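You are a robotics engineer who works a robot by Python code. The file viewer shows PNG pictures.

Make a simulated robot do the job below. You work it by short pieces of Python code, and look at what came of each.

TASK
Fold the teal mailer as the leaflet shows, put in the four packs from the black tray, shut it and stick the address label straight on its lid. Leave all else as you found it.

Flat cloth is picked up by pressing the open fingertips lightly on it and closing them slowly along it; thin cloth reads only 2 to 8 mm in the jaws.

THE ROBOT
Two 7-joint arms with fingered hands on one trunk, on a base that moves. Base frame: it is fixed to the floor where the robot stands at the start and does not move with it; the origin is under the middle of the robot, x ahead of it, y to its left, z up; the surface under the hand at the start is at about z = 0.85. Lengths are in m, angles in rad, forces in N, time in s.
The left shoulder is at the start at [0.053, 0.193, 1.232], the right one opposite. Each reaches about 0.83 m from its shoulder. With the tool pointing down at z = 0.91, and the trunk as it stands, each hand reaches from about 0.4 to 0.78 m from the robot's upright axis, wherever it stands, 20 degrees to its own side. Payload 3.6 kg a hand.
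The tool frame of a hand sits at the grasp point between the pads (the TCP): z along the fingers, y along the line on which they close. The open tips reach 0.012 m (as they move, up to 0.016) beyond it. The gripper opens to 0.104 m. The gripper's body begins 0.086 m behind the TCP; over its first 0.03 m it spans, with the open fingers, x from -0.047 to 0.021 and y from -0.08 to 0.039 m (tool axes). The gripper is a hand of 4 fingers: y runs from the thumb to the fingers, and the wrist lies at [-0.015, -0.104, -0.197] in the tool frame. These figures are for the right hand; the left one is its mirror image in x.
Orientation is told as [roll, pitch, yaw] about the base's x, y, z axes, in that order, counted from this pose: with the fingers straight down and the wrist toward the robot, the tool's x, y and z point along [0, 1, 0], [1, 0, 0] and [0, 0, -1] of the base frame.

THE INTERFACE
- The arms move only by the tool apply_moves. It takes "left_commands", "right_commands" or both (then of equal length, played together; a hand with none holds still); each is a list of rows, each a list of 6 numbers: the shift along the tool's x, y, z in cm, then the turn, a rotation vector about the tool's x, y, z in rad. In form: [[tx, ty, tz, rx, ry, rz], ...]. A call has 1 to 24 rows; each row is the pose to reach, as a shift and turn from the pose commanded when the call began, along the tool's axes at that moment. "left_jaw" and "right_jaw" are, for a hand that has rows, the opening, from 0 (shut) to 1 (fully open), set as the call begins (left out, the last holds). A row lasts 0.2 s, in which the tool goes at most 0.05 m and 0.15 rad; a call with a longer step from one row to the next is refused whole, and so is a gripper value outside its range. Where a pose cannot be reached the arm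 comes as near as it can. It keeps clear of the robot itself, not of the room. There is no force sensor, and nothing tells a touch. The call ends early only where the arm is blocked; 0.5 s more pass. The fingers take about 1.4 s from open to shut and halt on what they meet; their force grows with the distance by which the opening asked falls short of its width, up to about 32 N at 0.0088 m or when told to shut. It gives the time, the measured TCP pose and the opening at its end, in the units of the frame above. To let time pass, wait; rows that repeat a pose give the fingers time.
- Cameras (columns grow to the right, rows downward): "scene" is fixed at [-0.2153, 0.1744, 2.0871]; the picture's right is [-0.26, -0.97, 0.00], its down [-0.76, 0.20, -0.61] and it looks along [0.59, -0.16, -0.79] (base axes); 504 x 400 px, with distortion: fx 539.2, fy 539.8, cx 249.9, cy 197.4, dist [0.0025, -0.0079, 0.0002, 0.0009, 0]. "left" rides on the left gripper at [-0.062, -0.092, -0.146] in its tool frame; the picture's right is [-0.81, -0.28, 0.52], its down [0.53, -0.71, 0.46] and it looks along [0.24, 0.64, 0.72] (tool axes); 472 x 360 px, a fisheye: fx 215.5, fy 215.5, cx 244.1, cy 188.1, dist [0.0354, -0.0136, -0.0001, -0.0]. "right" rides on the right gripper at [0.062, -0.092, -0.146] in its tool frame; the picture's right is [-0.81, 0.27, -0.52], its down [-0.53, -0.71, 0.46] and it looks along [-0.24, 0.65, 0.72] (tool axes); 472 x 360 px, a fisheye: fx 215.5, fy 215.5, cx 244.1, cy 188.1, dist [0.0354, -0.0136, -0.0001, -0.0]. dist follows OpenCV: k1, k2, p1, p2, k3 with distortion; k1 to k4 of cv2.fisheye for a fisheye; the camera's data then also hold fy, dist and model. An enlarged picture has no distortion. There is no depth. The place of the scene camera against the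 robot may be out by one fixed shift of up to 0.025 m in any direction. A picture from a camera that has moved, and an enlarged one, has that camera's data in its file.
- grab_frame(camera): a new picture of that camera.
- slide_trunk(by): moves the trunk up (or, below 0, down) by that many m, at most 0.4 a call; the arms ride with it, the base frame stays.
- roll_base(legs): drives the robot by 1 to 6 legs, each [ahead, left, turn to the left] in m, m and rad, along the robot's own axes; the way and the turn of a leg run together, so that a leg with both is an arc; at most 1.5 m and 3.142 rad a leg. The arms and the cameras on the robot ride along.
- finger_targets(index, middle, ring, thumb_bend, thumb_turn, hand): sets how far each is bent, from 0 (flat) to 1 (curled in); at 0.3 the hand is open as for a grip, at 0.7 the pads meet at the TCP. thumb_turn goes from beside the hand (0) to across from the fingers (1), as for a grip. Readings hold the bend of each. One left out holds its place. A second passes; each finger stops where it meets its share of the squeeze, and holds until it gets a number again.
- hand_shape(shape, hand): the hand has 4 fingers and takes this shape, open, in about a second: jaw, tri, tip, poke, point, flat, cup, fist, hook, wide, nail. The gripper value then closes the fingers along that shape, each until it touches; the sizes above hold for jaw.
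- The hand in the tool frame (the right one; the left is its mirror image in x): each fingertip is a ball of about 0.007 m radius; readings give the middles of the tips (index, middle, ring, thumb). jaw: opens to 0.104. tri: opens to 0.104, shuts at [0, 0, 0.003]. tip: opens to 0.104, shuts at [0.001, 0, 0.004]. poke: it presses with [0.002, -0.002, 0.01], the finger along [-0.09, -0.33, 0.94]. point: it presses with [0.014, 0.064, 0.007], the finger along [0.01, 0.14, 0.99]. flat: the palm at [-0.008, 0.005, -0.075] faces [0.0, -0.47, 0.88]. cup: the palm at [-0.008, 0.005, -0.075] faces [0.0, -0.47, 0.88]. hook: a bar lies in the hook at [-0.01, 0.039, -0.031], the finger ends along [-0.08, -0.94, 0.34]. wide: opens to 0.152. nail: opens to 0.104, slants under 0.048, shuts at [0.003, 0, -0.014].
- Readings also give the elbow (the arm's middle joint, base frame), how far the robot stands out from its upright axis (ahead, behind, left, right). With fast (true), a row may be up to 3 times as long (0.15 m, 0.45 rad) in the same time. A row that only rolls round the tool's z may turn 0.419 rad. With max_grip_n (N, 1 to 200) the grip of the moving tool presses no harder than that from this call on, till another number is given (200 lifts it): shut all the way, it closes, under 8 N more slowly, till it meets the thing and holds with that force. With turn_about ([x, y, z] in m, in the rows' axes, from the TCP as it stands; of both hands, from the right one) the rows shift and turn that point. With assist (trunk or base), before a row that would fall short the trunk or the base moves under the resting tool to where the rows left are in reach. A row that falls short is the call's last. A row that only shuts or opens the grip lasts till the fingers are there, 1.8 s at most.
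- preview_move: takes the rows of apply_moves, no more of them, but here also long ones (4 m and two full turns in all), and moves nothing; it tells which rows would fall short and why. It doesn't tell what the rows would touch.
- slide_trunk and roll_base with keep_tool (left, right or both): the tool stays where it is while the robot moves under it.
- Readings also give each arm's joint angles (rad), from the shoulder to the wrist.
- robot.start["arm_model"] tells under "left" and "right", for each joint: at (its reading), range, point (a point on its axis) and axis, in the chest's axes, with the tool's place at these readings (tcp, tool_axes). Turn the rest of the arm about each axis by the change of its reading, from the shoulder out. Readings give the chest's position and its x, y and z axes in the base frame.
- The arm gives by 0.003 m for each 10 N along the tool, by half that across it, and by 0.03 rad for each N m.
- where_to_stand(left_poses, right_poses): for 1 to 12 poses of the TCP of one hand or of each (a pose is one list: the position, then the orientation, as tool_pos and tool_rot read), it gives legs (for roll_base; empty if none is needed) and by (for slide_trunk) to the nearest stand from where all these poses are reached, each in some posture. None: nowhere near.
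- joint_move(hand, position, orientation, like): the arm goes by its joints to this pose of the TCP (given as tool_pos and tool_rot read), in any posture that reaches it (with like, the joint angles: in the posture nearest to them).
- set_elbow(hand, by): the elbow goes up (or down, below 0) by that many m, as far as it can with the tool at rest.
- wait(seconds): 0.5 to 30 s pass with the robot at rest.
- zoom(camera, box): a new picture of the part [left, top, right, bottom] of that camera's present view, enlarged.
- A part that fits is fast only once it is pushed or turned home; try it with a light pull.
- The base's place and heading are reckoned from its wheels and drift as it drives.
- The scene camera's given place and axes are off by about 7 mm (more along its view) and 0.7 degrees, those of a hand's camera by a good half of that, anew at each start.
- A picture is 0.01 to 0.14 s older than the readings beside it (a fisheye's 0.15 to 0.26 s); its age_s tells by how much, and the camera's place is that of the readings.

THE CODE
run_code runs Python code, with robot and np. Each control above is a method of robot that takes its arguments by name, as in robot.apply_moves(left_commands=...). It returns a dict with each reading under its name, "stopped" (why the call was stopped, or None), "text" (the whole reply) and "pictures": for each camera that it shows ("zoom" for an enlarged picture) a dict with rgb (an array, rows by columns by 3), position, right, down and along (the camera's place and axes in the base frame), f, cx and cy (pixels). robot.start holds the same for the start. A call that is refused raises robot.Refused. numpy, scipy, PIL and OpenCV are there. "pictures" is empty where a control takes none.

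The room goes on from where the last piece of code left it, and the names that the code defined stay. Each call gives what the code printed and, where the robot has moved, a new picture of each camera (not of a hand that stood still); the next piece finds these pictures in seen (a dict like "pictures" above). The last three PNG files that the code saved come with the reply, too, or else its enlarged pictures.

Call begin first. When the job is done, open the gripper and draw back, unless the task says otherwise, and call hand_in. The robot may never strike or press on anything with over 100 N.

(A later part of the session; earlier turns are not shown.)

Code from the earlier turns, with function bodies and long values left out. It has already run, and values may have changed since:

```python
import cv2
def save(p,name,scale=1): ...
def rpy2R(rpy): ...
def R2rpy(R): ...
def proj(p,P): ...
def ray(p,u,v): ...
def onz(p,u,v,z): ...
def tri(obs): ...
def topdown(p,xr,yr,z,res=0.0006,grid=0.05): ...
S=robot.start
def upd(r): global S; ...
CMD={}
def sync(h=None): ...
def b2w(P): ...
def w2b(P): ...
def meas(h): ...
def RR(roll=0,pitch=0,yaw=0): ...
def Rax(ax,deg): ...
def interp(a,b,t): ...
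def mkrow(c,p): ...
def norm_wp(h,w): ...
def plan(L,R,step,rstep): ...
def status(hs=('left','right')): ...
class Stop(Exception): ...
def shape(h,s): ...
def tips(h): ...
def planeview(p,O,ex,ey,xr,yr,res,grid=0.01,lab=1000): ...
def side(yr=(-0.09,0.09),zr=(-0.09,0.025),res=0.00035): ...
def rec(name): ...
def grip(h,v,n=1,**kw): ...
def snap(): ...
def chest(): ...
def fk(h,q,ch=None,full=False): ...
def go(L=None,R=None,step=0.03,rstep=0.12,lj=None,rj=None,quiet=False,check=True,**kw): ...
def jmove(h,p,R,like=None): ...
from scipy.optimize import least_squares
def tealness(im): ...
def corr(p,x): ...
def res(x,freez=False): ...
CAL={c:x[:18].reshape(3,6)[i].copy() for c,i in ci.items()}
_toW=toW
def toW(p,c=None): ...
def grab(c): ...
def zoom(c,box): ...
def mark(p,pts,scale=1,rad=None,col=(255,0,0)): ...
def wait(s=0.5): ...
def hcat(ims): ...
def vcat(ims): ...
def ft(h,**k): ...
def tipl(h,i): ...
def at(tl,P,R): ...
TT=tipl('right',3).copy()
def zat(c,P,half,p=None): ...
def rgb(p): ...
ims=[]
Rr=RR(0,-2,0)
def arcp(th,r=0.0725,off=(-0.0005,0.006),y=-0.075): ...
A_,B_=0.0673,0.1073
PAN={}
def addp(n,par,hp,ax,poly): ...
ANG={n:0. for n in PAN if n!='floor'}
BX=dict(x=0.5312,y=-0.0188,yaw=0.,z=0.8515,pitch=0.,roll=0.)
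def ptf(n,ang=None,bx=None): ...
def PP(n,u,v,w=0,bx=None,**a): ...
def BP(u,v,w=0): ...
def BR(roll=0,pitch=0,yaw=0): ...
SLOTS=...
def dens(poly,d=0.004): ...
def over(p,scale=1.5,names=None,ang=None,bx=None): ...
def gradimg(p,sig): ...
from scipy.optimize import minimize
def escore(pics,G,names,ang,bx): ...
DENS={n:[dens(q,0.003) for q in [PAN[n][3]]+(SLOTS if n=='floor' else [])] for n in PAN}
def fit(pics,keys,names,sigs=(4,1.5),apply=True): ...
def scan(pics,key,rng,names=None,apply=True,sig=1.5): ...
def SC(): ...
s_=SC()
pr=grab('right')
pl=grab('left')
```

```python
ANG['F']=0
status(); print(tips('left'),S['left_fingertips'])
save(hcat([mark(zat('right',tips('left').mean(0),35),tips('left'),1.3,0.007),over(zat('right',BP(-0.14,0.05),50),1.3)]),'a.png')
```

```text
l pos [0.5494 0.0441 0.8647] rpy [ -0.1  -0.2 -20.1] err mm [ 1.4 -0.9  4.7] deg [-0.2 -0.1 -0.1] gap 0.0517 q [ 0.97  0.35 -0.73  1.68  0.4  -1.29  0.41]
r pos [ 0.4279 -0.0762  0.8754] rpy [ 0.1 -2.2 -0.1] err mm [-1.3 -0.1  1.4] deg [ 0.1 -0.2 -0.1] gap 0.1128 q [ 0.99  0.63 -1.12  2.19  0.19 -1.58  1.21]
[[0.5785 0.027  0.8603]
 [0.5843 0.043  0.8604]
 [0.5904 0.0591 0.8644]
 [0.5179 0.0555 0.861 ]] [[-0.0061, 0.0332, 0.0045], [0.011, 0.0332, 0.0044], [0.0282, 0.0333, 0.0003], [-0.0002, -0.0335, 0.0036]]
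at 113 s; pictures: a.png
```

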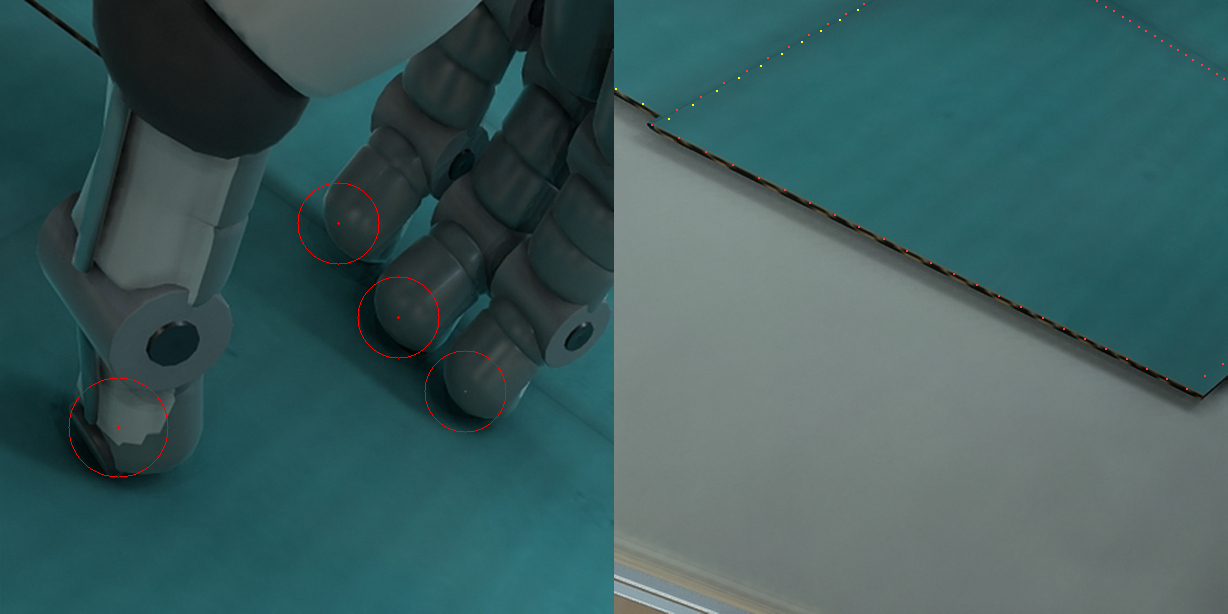

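```python
go(L=([0.548,0.045,0.90],None),R=at(TT,[0.375,-0.085,0.885],Rr),quiet=True)
go(L=([0.555,0.02,0.90],RR(0,0,-70)),lj=1,quiet=True); wait(0.6)
print(tips('left'))
go(L=([0.555,0.02,0.868],None),R=at(TT,[0.380,-0.085,0.865],Rr),quiet=True)
go(L=([0.555,0.02,0.860],None),R=at(TT,[0.380,-0.085,0.8565],Rr),step=0.003)
print(tips('left'),tips('right')[3])
s_=SC(); pr=zat('right',BP(-0.13,0.02),70); pl=zat('left',BP(-0.12,-0.02),70)
fit([s_,pr,pl],['x','y','yaw','F'],list(PAN),sigs=(2,1))
save(hcat([over(pl,1.3),mark(zat('left',tips('right')[3],22),tips('right')[3],1.3,0.007)]),'a.png')
```

```text
[[ 0.5678 -0.0328  0.8965]
 [ 0.5857 -0.0318  0.897 ]
 [ 0.6008 -0.0255  0.8997]
 [ 0.5338  0.0769  0.8985]]
l pos [0.5559 0.0199 0.8639] rpy [  0.2  -0.7 -69.8] err mm [ 0.9 -0.1  3.9] deg [-0.6 -0.5  0.2] gap 0.1028 q [ 1.16  0.33 -0.76  1.32  1.11 -1.2  -0.66]
r pos [ 0.4097 -0.0851  0.8445] rpy [ 0.2 -2.1  0.1] err mm [-1.7  1.   1.6] deg [ 0.2 -0.1  0.1] gap 0.1124 q [ 0.9   0.68 -1.15  2.19  0.11 -1.5   1.23]
[[ 0.569  -0.0329  0.8602]
 [ 0.5869 -0.0319  0.8608]
 [ 0.6019 -0.0256  0.8636]
 [ 0.5349  0.0768  0.8613]] [ 0.3793 -0.0857  0.8579]
{'x': 0.5366, 'y': -0.0172, 'yaw': 0.5638, 'F': -4.0907}
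at 118 s; pictures: scene, right, left, a.png
```

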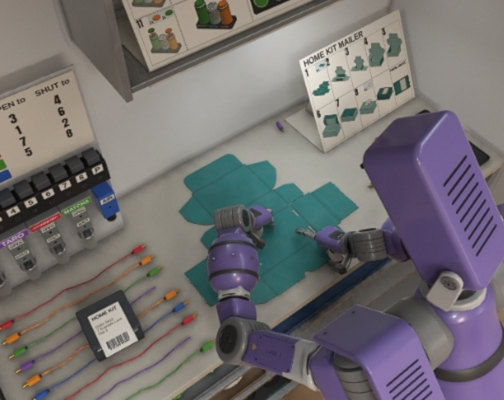

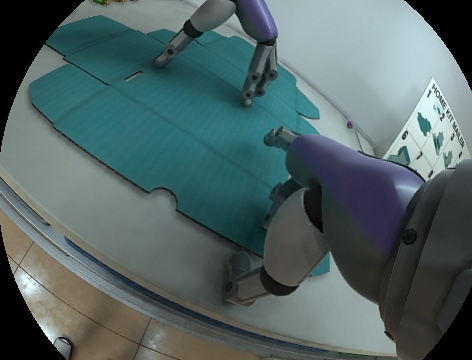

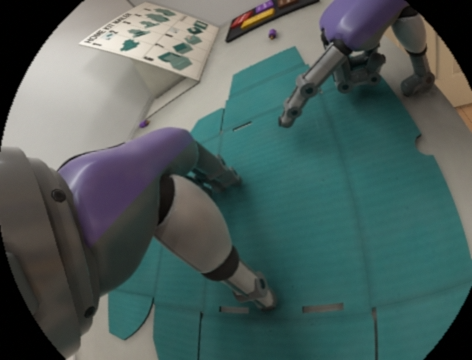

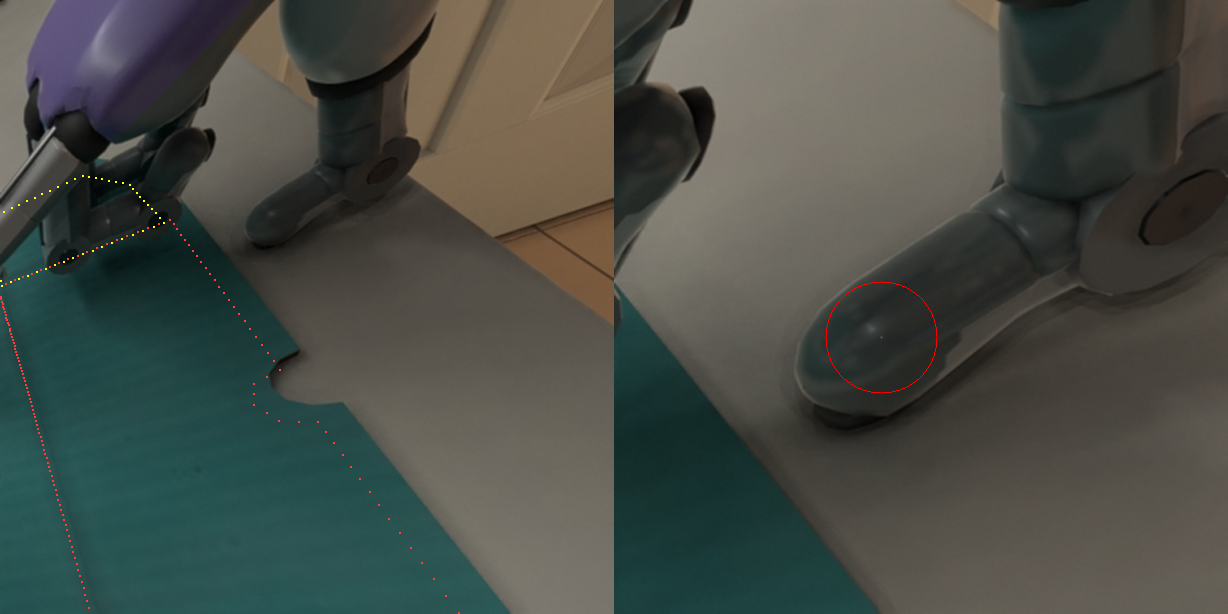

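```python
a=zat('right',BP(-0.137,0),25); b=zat('left',BP(-0.137,0),25)
def gridim(p,scale=1.,g=50):
    im=cv2.resize(rgb(p),None,fx=scale,fy=scale,interpolation=cv2.INTER_CUBIC); 
    for i in range(0,int(im.shape[1]/scale),g): cv2.line(im,(int(i*scale),0),(int(i*scale),6),(255,255,0),1)
    return im
save(hcat([rgb(a),rgb(b)]),'a.png')
```

```text
at 118 s; pictures: a.png
```

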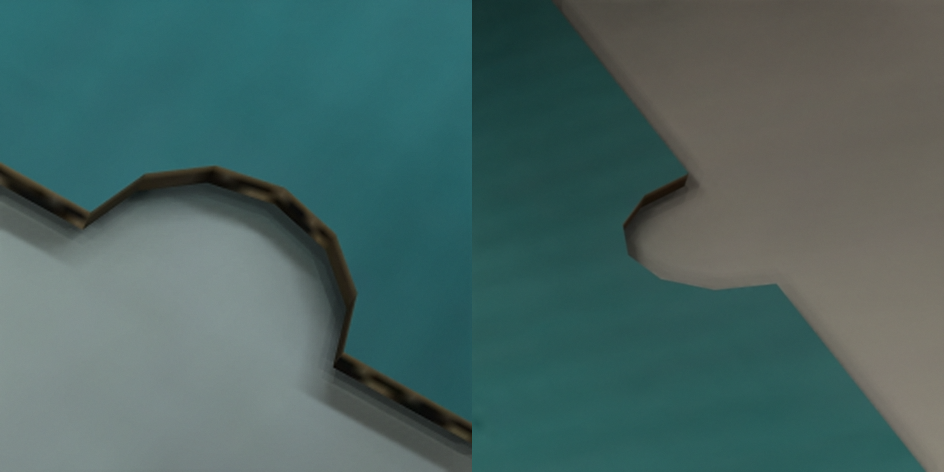

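```python
print(tri([(a,88,214),(b,778-472,284)]),tri([(a,341,354),(b,689-472,174)]))
print(onz(a,88,214,0.853),onz(b,778-472,284,0.853))
print(a['position'],b['position'])
for i in range(3):
    wait(0.5); print(meas('left')[0],np.degrees(R2rpy(meas('left')[1])),meas('right')[0],tips('right')[3])
```

```text
(array([ 0.3931, -0.0079,  0.8533]), [np.float64(0.00020239775269698354), np.float64(0.00020239775269692721)]) (array([ 0.3933, -0.0301,  0.8532]), [np.float64(0.00010992251847639602), np.float64(0.00010992251847640043)])
[ 0.3934 -0.008   0.853 ] [ 0.3929 -0.0079  0.853 ]
[ 0.3181 -0.0246  0.9847] [0.4663 0.0834 1.0041]
[0.5562 0.02   0.8637] [  0.2292  -0.8594 -69.8139] [ 0.4097 -0.0851  0.8445] [ 0.3793 -0.0857  0.8579]
[0.5562 0.02   0.8636] [  0.3438  -0.8021 -69.642 ] [ 0.4097 -0.0851  0.8445] [ 0.3793 -0.0857  0.8579]
[0.5562 0.0201 0.8636] [  0.3438  -0.8021 -69.642 ] [ 0.4097 -0.0851  0.8445] [ 0.3793 -0.0857  0.8579]
at 120 s; pictures: scene
```

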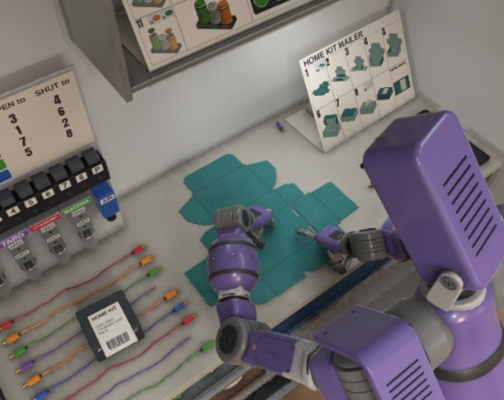

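```python
ANG['F']=0
N=np.array([[0.3931,-0.0079,0.8533],[0.3933,-0.0301,0.8532]])
s1=zat('scene',[0.42,-0.04,0.86],42); s2=zat('right',tips('left')[3],30); s3=zat('left',BP(0.035,0.102),40)
print(S['robot x, y, heading'],S['chest position'],S['chest axes'])
save(hcat([mark(s1,np.vstack([N,tips('right')]),1.2,0.007),mark(s2,tips('left'),1,0.007),over(s3,1)]),'a.png')
```

```text
[0.0619, -0.2834, 0.375] [0.0957, -0.2709, 1.2401] [[0.8635, 0.3405, -0.372], [-0.3669, 0.9303, -0.0002], [0.346, 0.1366, 0.9282]]
at 120 s; pictures: a.png
```

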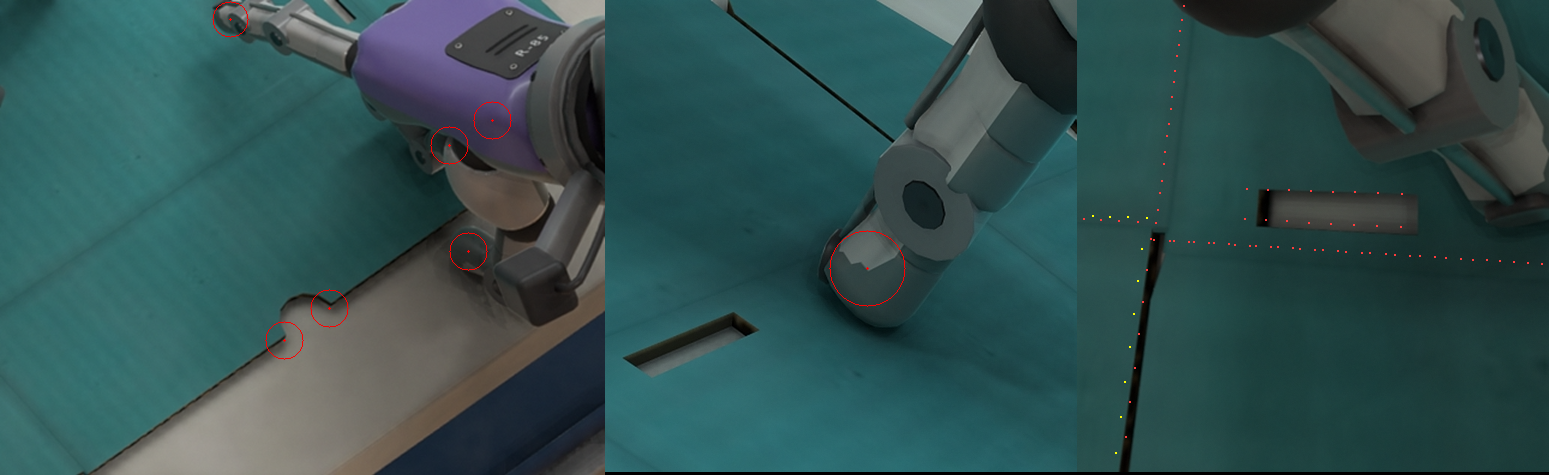

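```python
BX.update(x=0.5335,y=-0.018,yaw=0.5)
ims=[]
pl=grab('left'); u,v=proj(pl,[0.392,-0.085,0.86]); bx_=[u-18,v-14,u+18,v+14]
for xx,zz in [(0.385,0.8565),(0.388,0.8565),(0.391,0.8565),(0.392,0.859),(0.392,0.862),(0.392,0.865)]:
    go(R=at(TT,[xx,-0.085,zz],Rr),step=0.002,quiet=True)
    print(tips('right')[3],tipl('right',3),meas('right')[0]-CMD['right'][0])
    ims.append(rgb(zoom('left',bx_))[60:420,:])
save(vcat([hcat(ims[:3]),hcat(ims[3:])]),'a.png')
```

```text
[ 0.3843 -0.0856  0.858 ] [ 0.0007 -0.0303 -0.0154] [-0.0012 -0.0001  0.0008]
[ 0.3857 -0.0842  0.8589] [ 0.0008 -0.0318 -0.015 ] [-0.0014  0.0011  0.0022]
[ 0.3881 -0.0845  0.8589] [ 0.0008 -0.0318 -0.015 ] [-0.0019  0.0007  0.0022]
[ 0.3892 -0.0848  0.8595] [ 0.0008 -0.0318 -0.015 ] [-0.0018  0.0005  0.0003]
[ 0.3903 -0.0854  0.8628] [ 0.0008 -0.0318 -0.015 ] [-0.0007 -0.      0.0006]
[ 0.3911 -0.0858  0.8668] [ 0.0008 -0.0318 -0.015 ] [ 0.     -0.0005  0.0016]
at 124 s; pictures: scene, right, a.png
```

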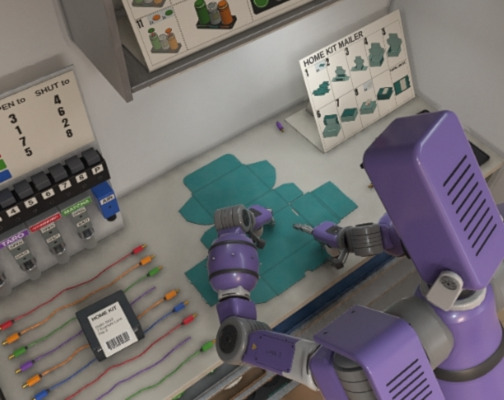

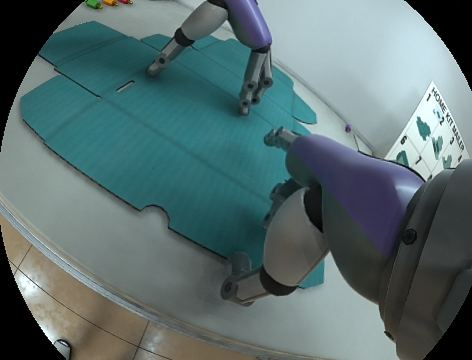

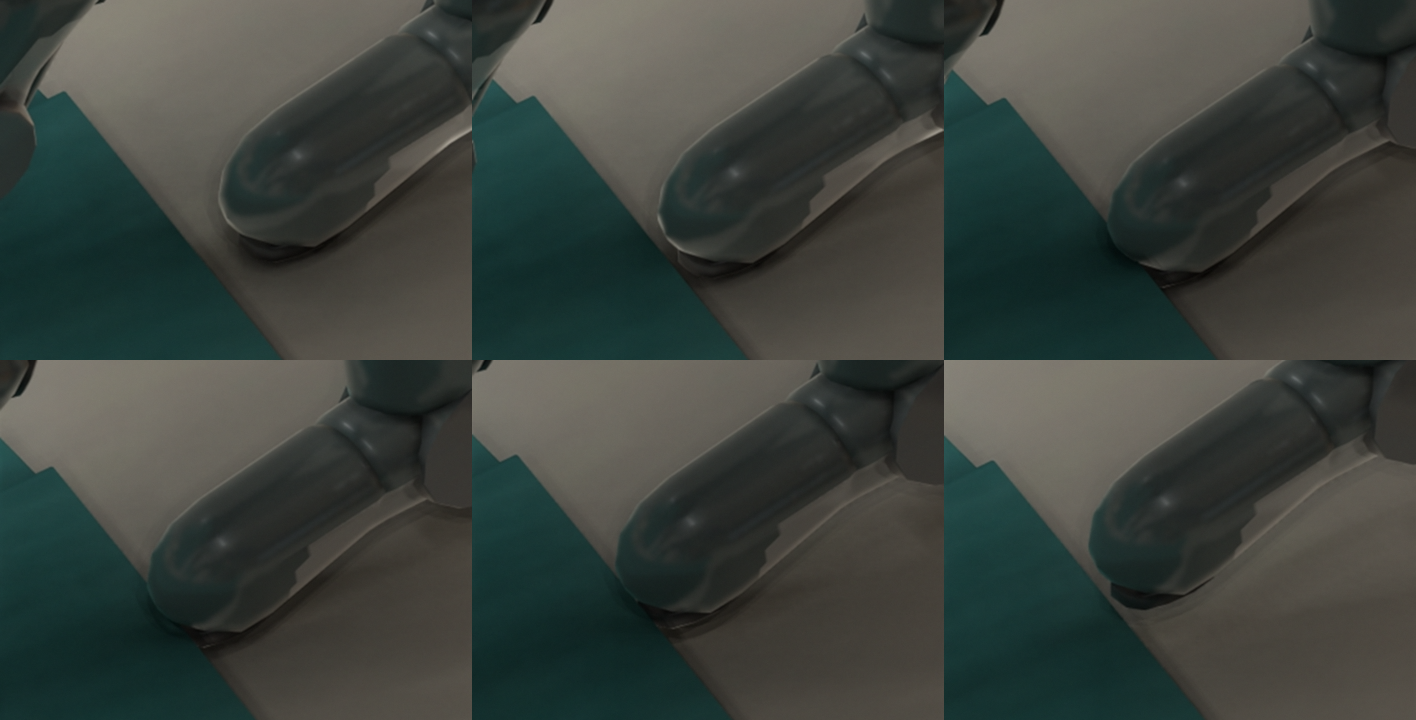

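```python
Rr=RR(0,-9,0)
go(R=at(TT,[0.385,-0.085,0.868],Rr),quiet=True)
go(R=at(TT,[0.385,-0.085,0.8565],Rr),step=0.004,quiet=True)
ims=[]
pl=grab('left'); u,v=proj(pl,[0.396,-0.085,0.866]); bx_=[u-24,v-18,u+24,v+18]
for xx,zz in [(0.390,0.8565),(0.3945,0.8565),(0.396,0.860),(0.398,0.864),(0.400,0.869),(0.403,0.875)]:
    go(R=at(TT,[xx,-0.085,zz],Rr),step=0.002,quiet=True)
    print(tips('right')[3],tipl('right',3),meas('right')[0]-CMD['right'][0])
    ims.append(rgb(zoom('left',bx_))[60:420,:])
save(vcat([hcat(ims[:3]),hcat(ims[3:])]),'a.png')
```

```text
[ 0.3896 -0.0849  0.8582] [ 0.0013 -0.0307 -0.0156] [-0.0005 -0.0001  0.0007]
[ 0.3903 -0.085   0.859 ] [ 0.0006 -0.0308 -0.0148] [-0.0043  0.0005  0.0023]
[ 0.3943 -0.0851  0.8587] [ 0.0003 -0.0312 -0.0138] [-0.0016  0.0007 -0.0004]
[ 0.396  -0.0843  0.8617] [ 0.001  -0.0319 -0.0138] [-0.0012  0.0007 -0.0012]
[ 0.3992 -0.0846  0.8695] [ 0.0012 -0.031  -0.015 ] [-0.0006  0.0002  0.0004]
[ 0.4022 -0.0851  0.8754] [ 0.0012 -0.031  -0.015 ] [-0.0007 -0.0003  0.0002]
at 132 s; pictures: scene, right, a.png
```

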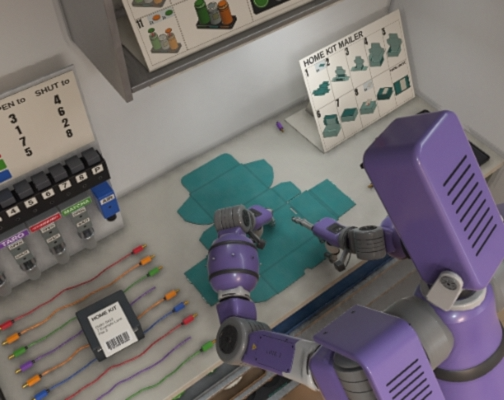

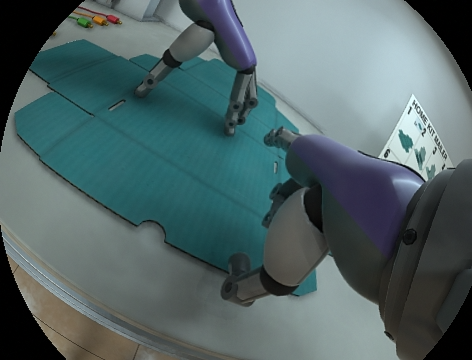

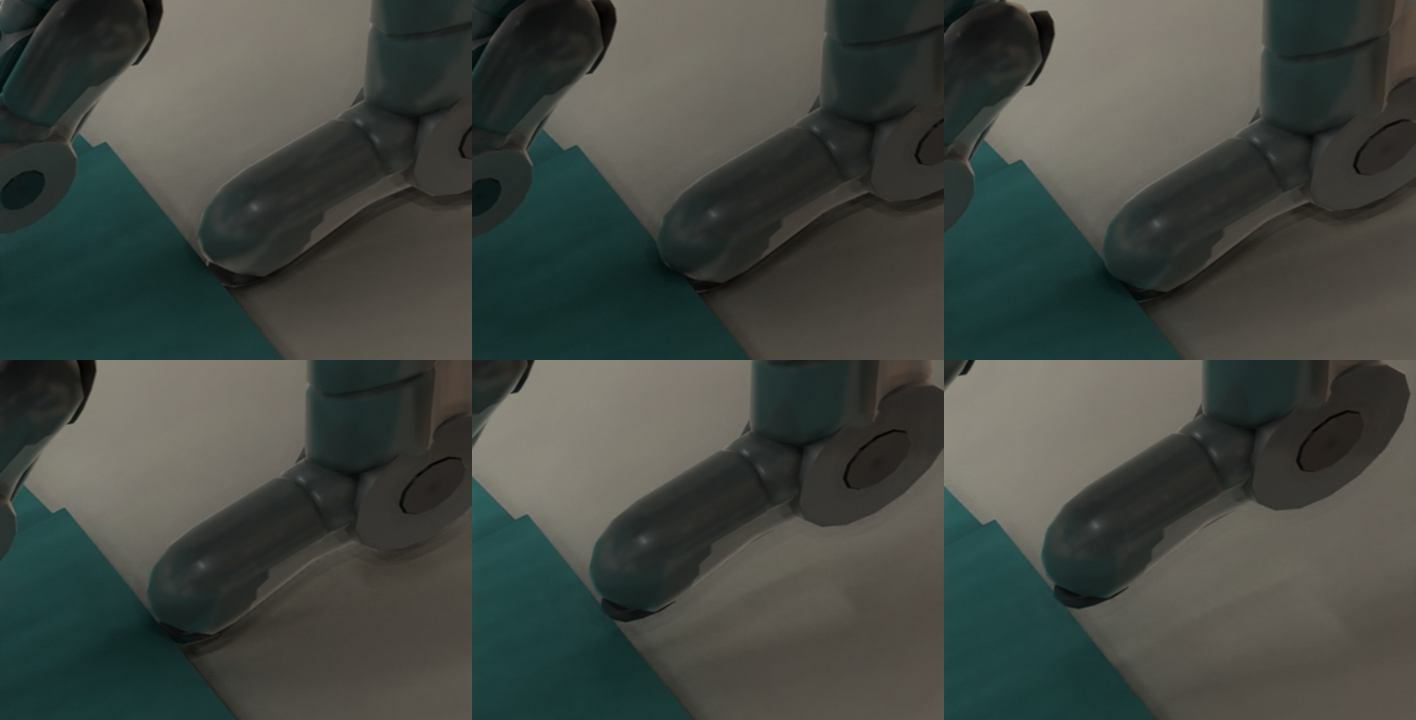

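```python
go(R=([0.48,-0.19,0.95],RR()),quiet=True)
s_=SC(); fit([s_],['x','y','yaw'],list(PAN),sigs=(4,2,1))
go(L=([0.525,0.02,0.860],None),step=0.008)
s_=SC(); fit([s_],['x','y','yaw'],list(PAN),sigs=(1,)) ; b0=dict(BX); BX['x']-=0.025; fit([s_],['x','y','yaw'],list(PAN),sigs=(4,1))
save(over(s_,1.5),'a.png')
```

```text
{'x': 0.5391, 'y': -0.0223, 'yaw': 2.0538}
l pos [0.5273 0.0182 0.8631] rpy [  0.5  -1.  -69.6] err mm [ 2.3 -1.8  3.1] deg [-0.7 -0.8  0.4] gap 0.1031 q [ 1.09  0.38 -0.76  1.48  1.08 -1.21 -0.58]
{'x': 0.539, 'y': -0.0224, 'yaw': 2.0235}
{'x': 0.5429, 'y': -0.0225, 'yaw': 2.1734}
at 135 s; pictures: scene, right, left, a.png
```

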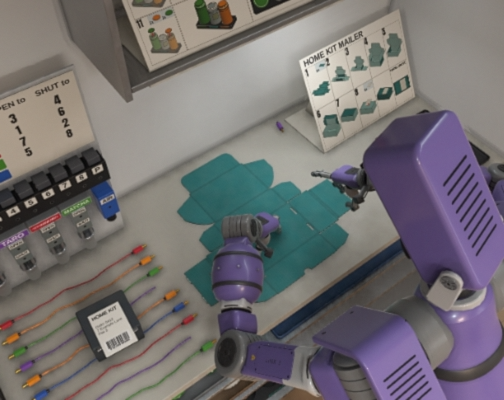

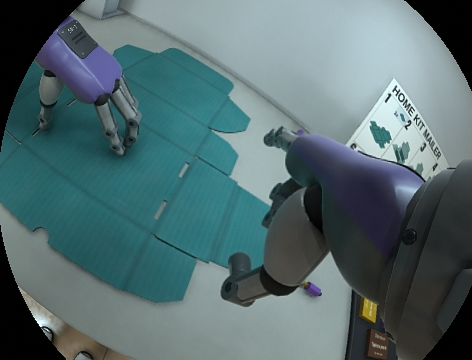

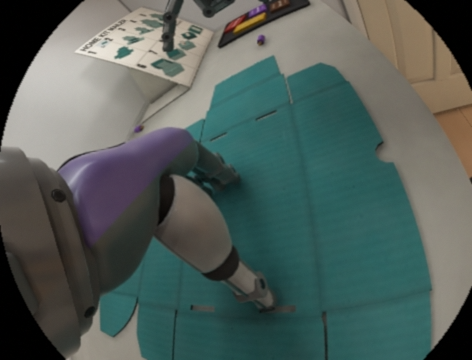

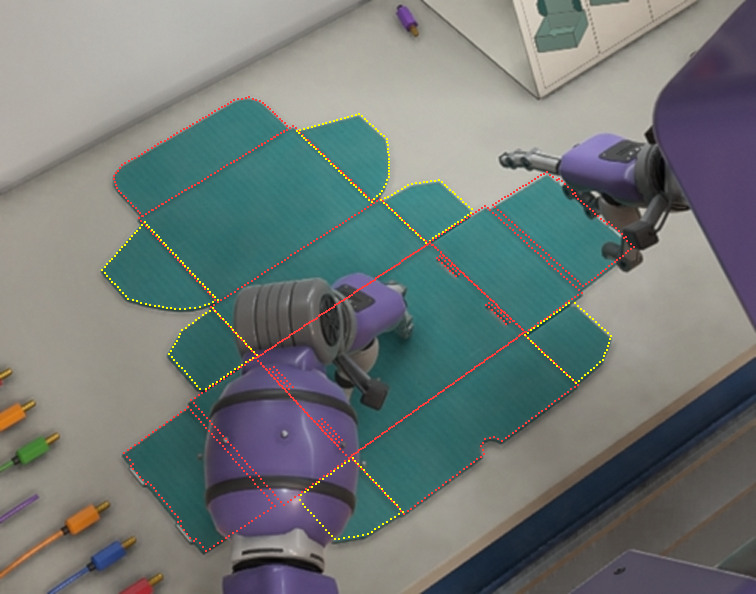

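```python
BX.update(x=0.540,y=-0.022,yaw=2.0)
go(L=([0.525,0.03,0.91],None),quiet=True)
shape('right','flat')
go(L=([0.52,0.18,0.97],RR(0,0,-20)),R=([0.48,-0.05,0.93],RR(0,10,0)),quiet=True); wait(0.5)
print(S['right_fingertips'],tips('right'))
TM=tipl('right',1).copy(); Rr=RR(0,10,0)
go(R=at(TM,[0.60,-0.04,0.87],Rr),quiet=True)
go(R=at(TM,[0.60,-0.04,0.853],Rr),step=0.005); print(tips('right'))
go(R=at(TM,[0.57,-0.04,0.853],Rr),step=0.008); print(tips('right'))
save(over(SC(),1.3),'a.png')
```

```text
[[0.0118, 0.0962, -0.0259], [-0.0106, 0.1062, -0.0193], [-0.0337, 0.0985, -0.0241], [0.0407, 0.0567, -0.0469]] [[ 0.5805 -0.038   0.9415]
 [ 0.5893 -0.0604  0.9334]
 [ 0.5825 -0.0835  0.9395]
 [ 0.5452 -0.009   0.9688]]
r pos [ 0.4928 -0.0289  0.8546] rpy [ 0.1  9.2 -0. ] err mm [0.8 0.5 2.2] deg [ 0.1 -0.8 -0. ] gap 0.0957 q [ 1.2   0.41 -1.15  1.75  0.47 -1.52  1.11]
[[ 0.5919 -0.0172  0.8648]
 [ 0.6016 -0.0407  0.8586]
 [ 0.5939 -0.0627  0.8625]
 [ 0.5563  0.0117  0.8919]]
r pos [ 0.4633 -0.0294  0.854 ] rpy [0.1 9.1 0.2] err mm [1.3 0.  1.6] deg [ 0.1 -0.9  0.2] gap 0.0957 q [ 1.15  0.44 -1.16  1.87  0.43 -1.57  1.16]
[[ 0.5624 -0.0172  0.8645]
 [ 0.5726 -0.0392  0.8579]
 [ 0.5645 -0.0627  0.8623]
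 [ 0.5266  0.0115  0.8914]]
at 143 s; pictures: scene, right, left, a.png
```

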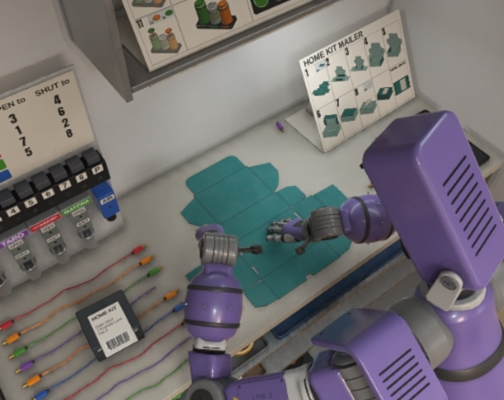

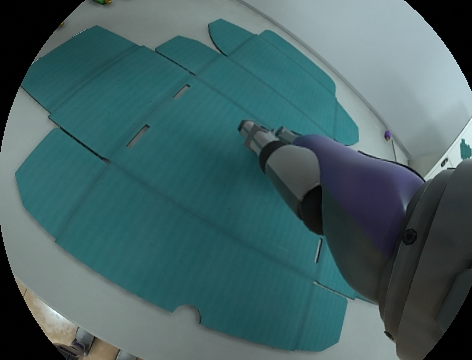

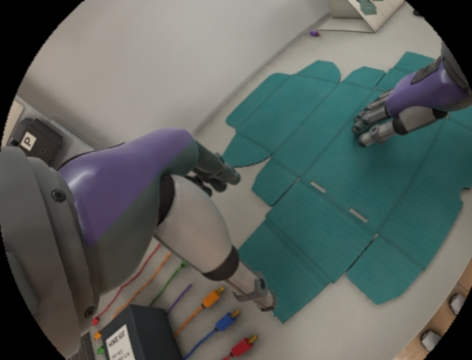

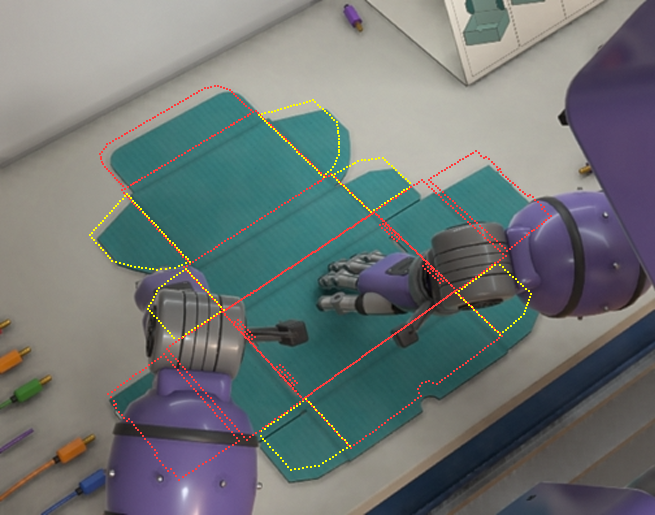

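```python
go(R=([0.50,-0.17,0.97],RR(0,0,0)),quiet=True)
shape('right','poke'); shape('left','poke')
r=upd(robot.roll_base(legs=[[-0.12,0,0]])); print(r['stopped'],r['robot x, y, heading'],b2w(r['robot x, y, heading'][:2]+[0]))
sync(); status()
```

```text
None [-0.0443, -0.33, 0.375] [-0.1159 -0.0038  0.    ]
l pos [0.4014 0.1814 0.9715] rpy [  0.   -0.3 -19.8] err mm [0. 0. 0.] deg [0. 0. 0.] gap 0.0001 q [ 0.98  0.74 -0.5   1.99  0.78 -1.44  0.35]
r pos [ 0.3816 -0.1697  0.9707] rpy [-0.2  0.2  0.1] err mm [0. 0. 0.] deg [0. 0. 0.] gap 0.0001 q [ 1.23  0.85 -0.92  2.11  0.65 -1.51  0.99]
at 149 s; pictures: scene, right, left
```

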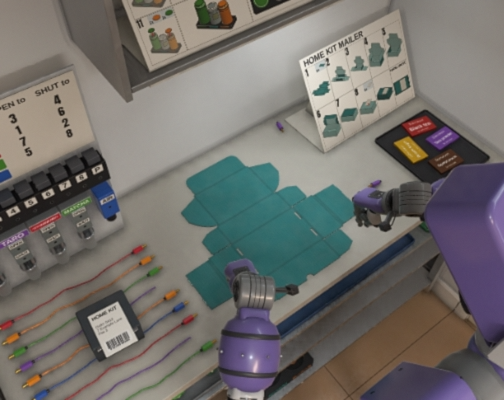

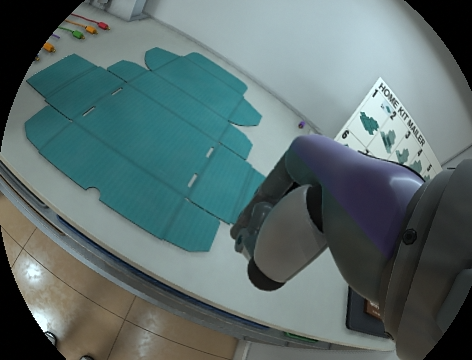

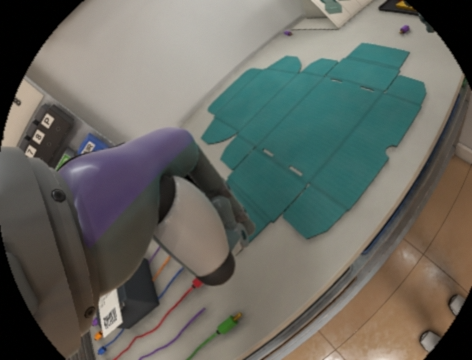

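```python
SCO=[np.eye(3),np.zeros(3)]
def toW(p,c=None):
    q=_toW(p)
    if c: q=corr(q,CAL[c])
    if c=='scene':
        q['position']=SCO[0]@q['position']+SCO[1]
        for k in ('right','down','along'): q[k]=SCO[0]@q[k]
    return q
def outline(n):
    out=[]
    for j,poly in enumerate([PAN[n][3]]+(SLOTS if n=='floor' else [])):
        ar=np.sum(poly[:,0]*np.roll(poly[:,1],-1)-poly[:,1]*np.roll(poly[:,0],-1))
        for a,b in zip(poly,np.roll(poly,-1,0)):
            L=np.linalg.norm(b-a); t=(b-a)/L; nr=np.array([t[1],-t[0],0])*np.sign(ar)*(1 if j==0 else -1); k=max(1,int(L/0.005))
            out+=[np.r_[a+(b-a)*(i+.5)/k,t,nr] for i in range(k)]
    return np.array(out)
OUT={n:outline(n) for n in PAN}
def fit(pics,keys,names=None,rad=(0.012,0.005,0.003),apply=True,thr=0.3,quiet=False,sig0=None):
    names=names or list(PAN); sc={'x':0.001,'y':0.001,'yaw':0.4,'z':0.001,'pitch':.4,'roll':.4}
    s=np.array([sc.get(k,1.) for k in keys]); x=np.array([BX[k] if k in BX else ANG[k] for k in keys])/s; x0=x.copy()
    def unpack(x):
        a=dict(ANG);b=dict(BX)
        for k,v in zip(keys,x*s): (b if k in b else a)[k]=float(v)
        return a,b
    TE=[cv2.GaussianBlur(np.clip(tealness(p['rgb'])*1.3,0,1).astype(np.float32),(0,0),0.8) for p in pics]
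    for rd in rad:
        a,b=unpack(x); C=[]
        for p,te in zip(pics,TE):
            H,W_=te.shape
            for n in names:
                R,t=ptf(n,a,b); O=OUT[n].copy(); O[:,2]=0.0009*np.sign((p['position']-t)@R[:,2]); P=O[:,:3]@R.T+t
                uv=proj(p,P); tg=proj(p,P+0.001*O[:,3:6]@R.T)-uv; on=proj(p,P+0.001*O[:,6:9]@R.T)-uv
                ppm=np.maximum(np.linalg.norm(tg,axis=1),np.linalg.norm(on,axis=1))*1000+1e-6
                nr=np.c_[tg[:,1],-tg[:,0]]; nr/=np.linalg.norm(nr,axis=1,keepdims=True)+1e-9; nr*=np.sign((nr*on).sum(1))[:,None]
                ok=(uv[:,0]>3)&(uv[:,0]<W_-4)&(uv[:,1]>3)&(uv[:,1]<H-4)
                if not ok.any(): continue
                Rp=max(3,np.median(ppm[ok])*rd); ts=np.arange(-Rp,Rp+.01,0.5)
                Q=(uv[ok,None]+nr[ok,None]*ts[None,:,None]).astype(np.float32)
                g=cv2.remap(te,Q[...,0],Q[...,1],1,borderMode=cv2.BORDER_REPLICATE)-cv2.remap(te,Q[...,0]+(nr[ok,0:1]*3).astype(np.float32),Q[...,1]+(nr[ok,1:2]*3).astype(np.float32),1,borderMode=cv2.BORDER_REPLICATE)
                i=np.argmax(g*(1-0.4*np.abs(ts+1.5)/Rp),1); good=g[np.arange(len(i)),i]>thr
                if good.any(): C.append((p,n,O[ok][good,:3],nr[ok][good],(uv[ok]+nr[ok]*(ts[i][:,None]+1.5))[good],ppm[ok][good]))
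        def rs(x):
            a,b=unpack(x); T={n:ptf(n,a,b) for n in names}
            return np.concatenate([((proj(p,O@T[n][0].T+T[n][1])-tg)*nr).sum(1)/ppm*1000 for p,n,O,nr,tg,ppm in C]+[(x-x0)*0.02])
        o=least_squares(rs,x,loss='cauchy',f_scale=max(0.7,rd*200),max_nfev=15); x=o.x
    a,b=unpack(x)
    if apply: ANG.update(a);BX.update(b)
    if not quiet: print({k:round(float(v),4 if k in 'xyz' else 1) for k,v in zip(keys,x*s)},'n',len(o.fun),'in',int((np.abs(o.fun)<1).sum()))
    return a,b
def SC(box=(160,120,390,330)): return zoom('scene',box)
BX.update(x=0.524,y=-0.024,yaw=0)
s_=SC(); pr=grab('right'); pl=grab('left')
_,bs=fit([s_],['x','y','yaw'],rad=(.015,.012,.005,.003))
fit([pl],['x','y','yaw'],apply=False); fit([pr],['x','y','yaw'],apply=False)
_,bh=fit([pl,pr],['x','y','yaw'])
def reg(bs,bh):
    Rz=Rax('z',bh['yaw']-bs['yaw']); t=np.array([bh['x'],bh['y'],0])-Rz@np.array([bs['x'],bs['y'],0])
    SCO[0]=Rz@SCO[0]; SCO[1]=Rz@SCO[1]+t
reg(bs,bh)
```

```text
{'x': 0.524, 'y': -0.0175, 'yaw': -0.1} n 434 in 375
{'x': 0.524, 'y': -0.0175, 'yaw': -0.2} n 435 in 318
{'x': 0.5221, 'y': -0.0172, 'yaw': -0.0} n 399 in 334
{'x': 0.5229, 'y': -0.0174, 'yaw': -0.0} n 828 in 610
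at 149 s; pictures: 324_zoom.png
```

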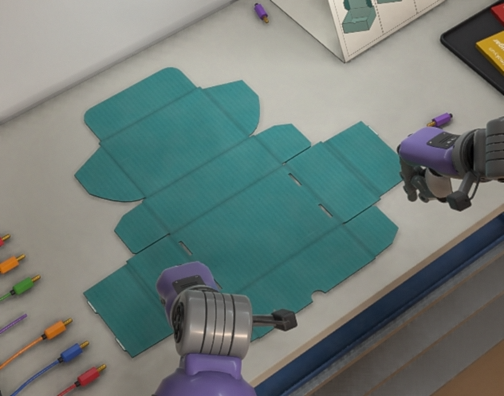

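```python
wait(0.5)
PL=tipl('left',0).copy(); PR=tipl('right',0).copy(); print(PL,PR)
Rl=RR(0,0,-15); Rr=RR(0,0,15); yl=BX['y']+0.215; yr=BX['y']-0.215
go(L=at(PL,[0.603,yl,0.89],Rl),R=at(PR,[0.603,yr,0.89],Rr),quiet=True)
go(L=at(PL,[0.603,yl,0.857],Rl),R=at(PR,[0.603,yr,0.857],Rr),step=0.01); print(tips('left')[0],tips('right')[0])
go(L=at(PL,[0.55,yl,0.857],Rl),R=at(PR,[0.55,yr,0.857],Rr),step=0.01); print(tips('left')[0],tips('right')[0])
BX['x']=0.482; s_=SC(); fit([s_],['x','y','yaw']); save(over(s_,1.2),'a.png')
```

```text
[-0.0029  0.      0.003 ] [0.0014 0.0017 0.0036]
l pos [0.6029 0.1987 0.8604] rpy [ -0.3   0.1 -15.2] err mm [-0.8 -1.7  0.4] deg [-0.3  0.1 -0.2] gap 0.0001 q [ 1.46  0.22 -0.58  0.48  0.78 -0.85 -0.28]
r pos [ 0.6008 -0.2335  0.8616] rpy [-0.2 -0.1 15.1] err mm [-0.9  0.6  1. ] deg [-0.2 -0.1  0.1] gap 0.0001 q [ 1.52  0.28 -0.86  0.41  1.08 -0.78 -0.32]
[0.6021 0.1959 0.8574] [ 0.6021 -0.2317  0.858 ]
l pos [0.5493 0.2002 0.8603] rpy [ -0.1  -0.1 -15.2] err mm [-1.4 -0.2  0.3] deg [-0.1 -0.1 -0.2] gap 0.0001 q [ 1.2   0.41 -0.58  1.07  0.69 -1.03 -0.  ]
r pos [ 0.5474 -0.2346  0.8614] rpy [-0.2  0.  15.1] err mm [-1.3 -0.4  0.8] deg [-0.2 -0.   0.1] gap 0.0001 q [ 1.34  0.56 -0.94  1.05  0.95 -0.88  0.08]
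[0.5469 0.1981 0.8578] [ 0.5463 -0.2323  0.8584]
{'x': 0.4815, 'y': -0.0177, 'yaw': 0.2} n 395 in 357
at 155 s; pictures: scene, right, left, a.png
```

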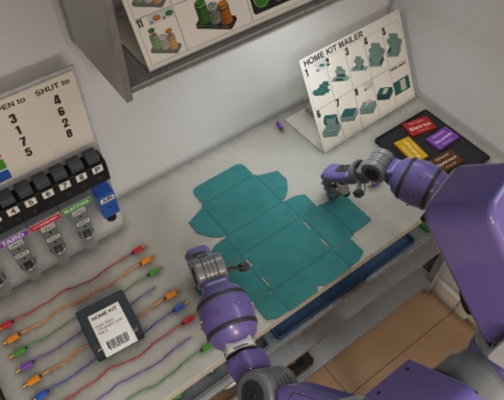

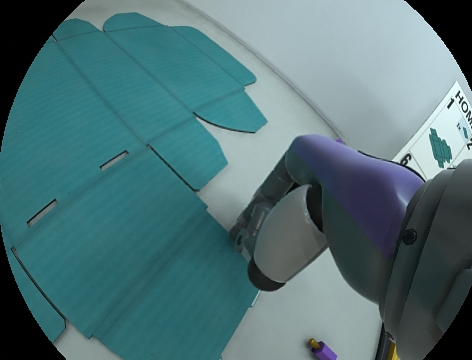

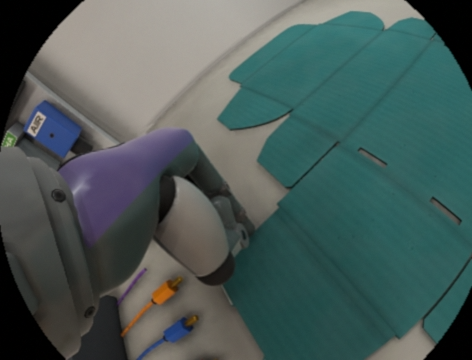

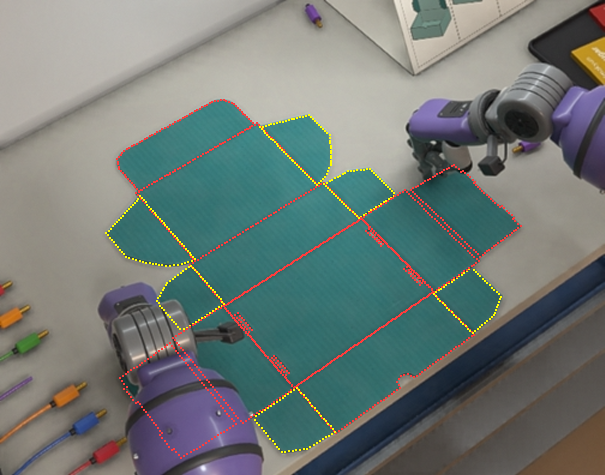

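```python
go(L=at(PL,[0.457,yl,0.857],Rl),R=at(PR,[0.457,yr,0.857],Rr),step=0.012,quiet=True)
go(L=[at(PL,[0.463,yl,0.858],Rl),at(PL,[0.463,yl,0.90],Rl),([0.40,0.16,0.97],RR(0,0,-20))],R=[at(PR,[0.463,yr,0.858],Rr),at(PR,[0.463,yr,0.90],Rr),([0.33,-0.18,0.95],RR(0,0,20))],quiet=True)
shape('left','jaw'); shape('right','nail'); grip('right',0.44); wait(.5); ft('right',index=0.0); wait(1)
BX['x']=0.389; s_=SC((170,140,400,350)); pr=grab('right'); pl=grab('left'); fit([s_,pr,pl],['x','y','yaw'])
save(hcat([over(s_,1.2),planeview(pr,[0.342,0,0.85],[0,-1,0],[0,0,-1],(-0.15,0.2),(-0.03,0.25),0.0006,0.02)]),'a.png')
save(topdown(s_,(0.22,0.45),(-0.3,0.27),0.85,0.0006,0.02),'b.png')
```

```text
{'x': 0.3906, 'y': -0.0201, 'yaw': 1.8} n 1151 in 835
at 166 s; pictures: scene, right, left, a.png, b.png
```

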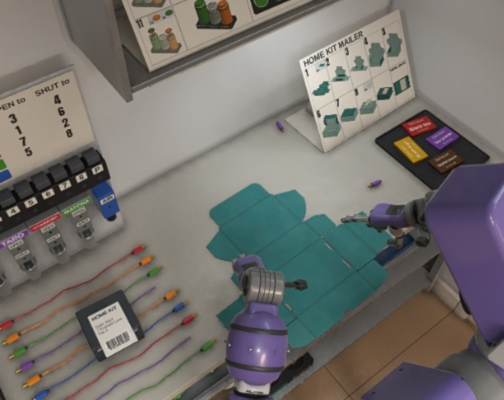

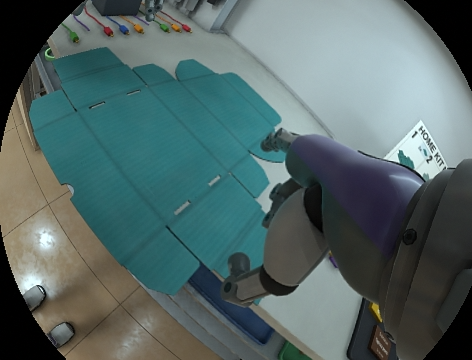

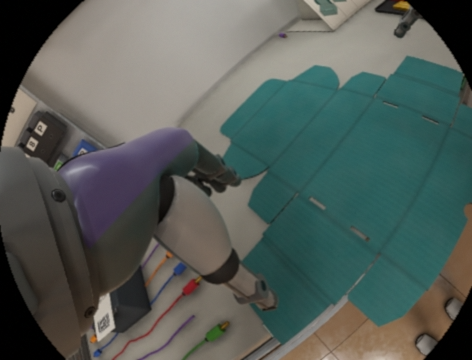

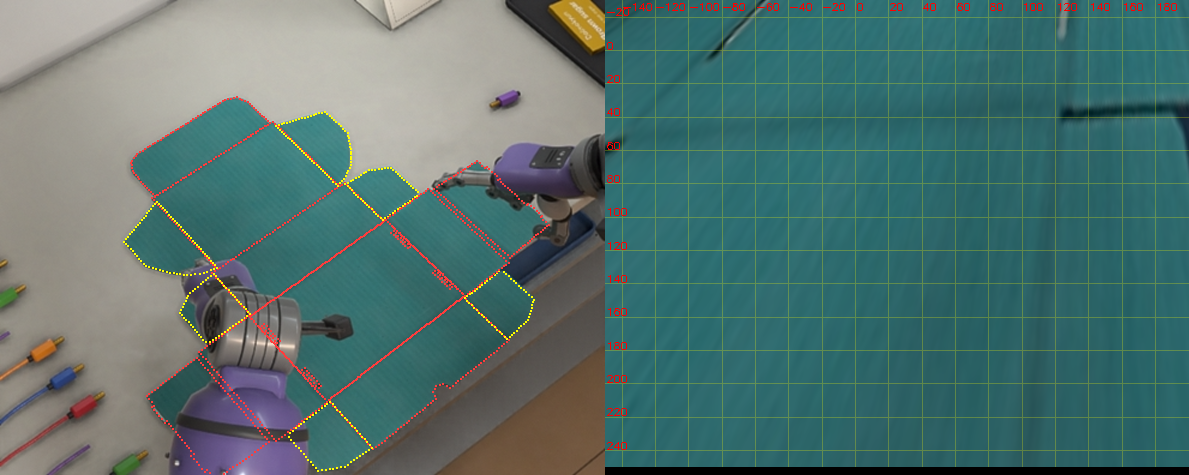

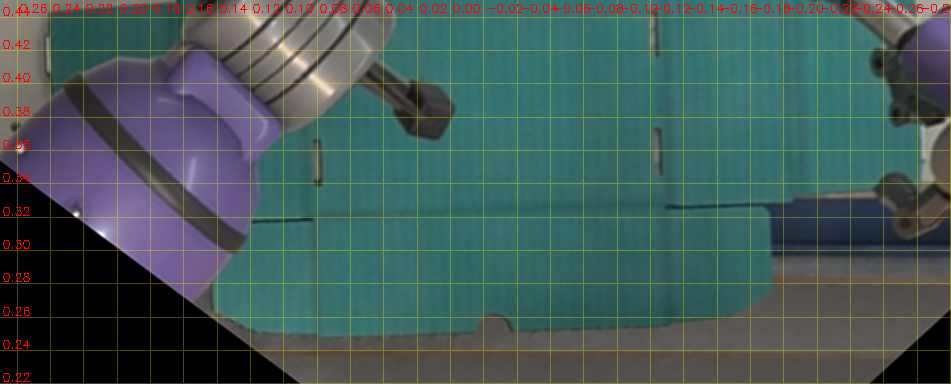

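```python
TT=tipl('right',3).copy(); print(TT,S['right_fingertips'])
def holdL(u,v,yaw,j=0.8,press=0.003):
    R=BR(0,0,yaw); P=BP(u,v)
    go(L=(np.r_[P[:2],0.885],R),lj=j,quiet=True); wait(0.5)
    low=min(tips('left')[:,2])-meas('left')[0][2]
    go(L=(np.r_[P[:2],0.860-low-press],R),step=0.008)
holdL(0.032,0.05,-50)
Rr=BR(0,-15,3)
def fw(th,r=0.060,v=-0.065,w=-0.009): return at(TT,PP('F',-A_-r,v,w,F=th),Rr)
go(R=[fw(0,0.095,w=0.05),fw(0,0.092,w=-0.011)])
print(tips('right'))
save(mark(zat('left',tips('right')[3],50),tips('right'),1.2,0.007),'a.png')
```

```text
[ 0.0013 -0.0307 -0.014 ] [[0.0122, 0.0874, -0.0179], [-0.009, -0.0038, -0.0471], [-0.0249, -0.0077, -0.0551], [0.0013, -0.0307, -0.014]]
l pos [0.42   0.0291 0.8641] rpy [  0.   -0.7 -48.1] err mm [-1.  -1.8  1.7] deg [-0.5 -0.5  0.1] gap 0.082 q [ 1.04  0.4  -0.76  1.59  0.81 -1.16 -0.12]
r pos [ 0.2671 -0.0873  0.8356] rpy [ -0.1 -15.1   4.7] err mm [0.4 1.2 0.7] deg [-0.  -0.1 -0.1] gap 0.113 q [ 0.67  0.74 -1.16  2.28 -0.3  -1.33  1.25]
[[ 0.3519 -0.0692  0.8842]
 [ 0.2519 -0.0976  0.8801]
 [ 0.2474 -0.1139  0.8868]
 [ 0.2338 -0.0888  0.8411]]
at 174 s; pictures: scene, right, left, a.png
```

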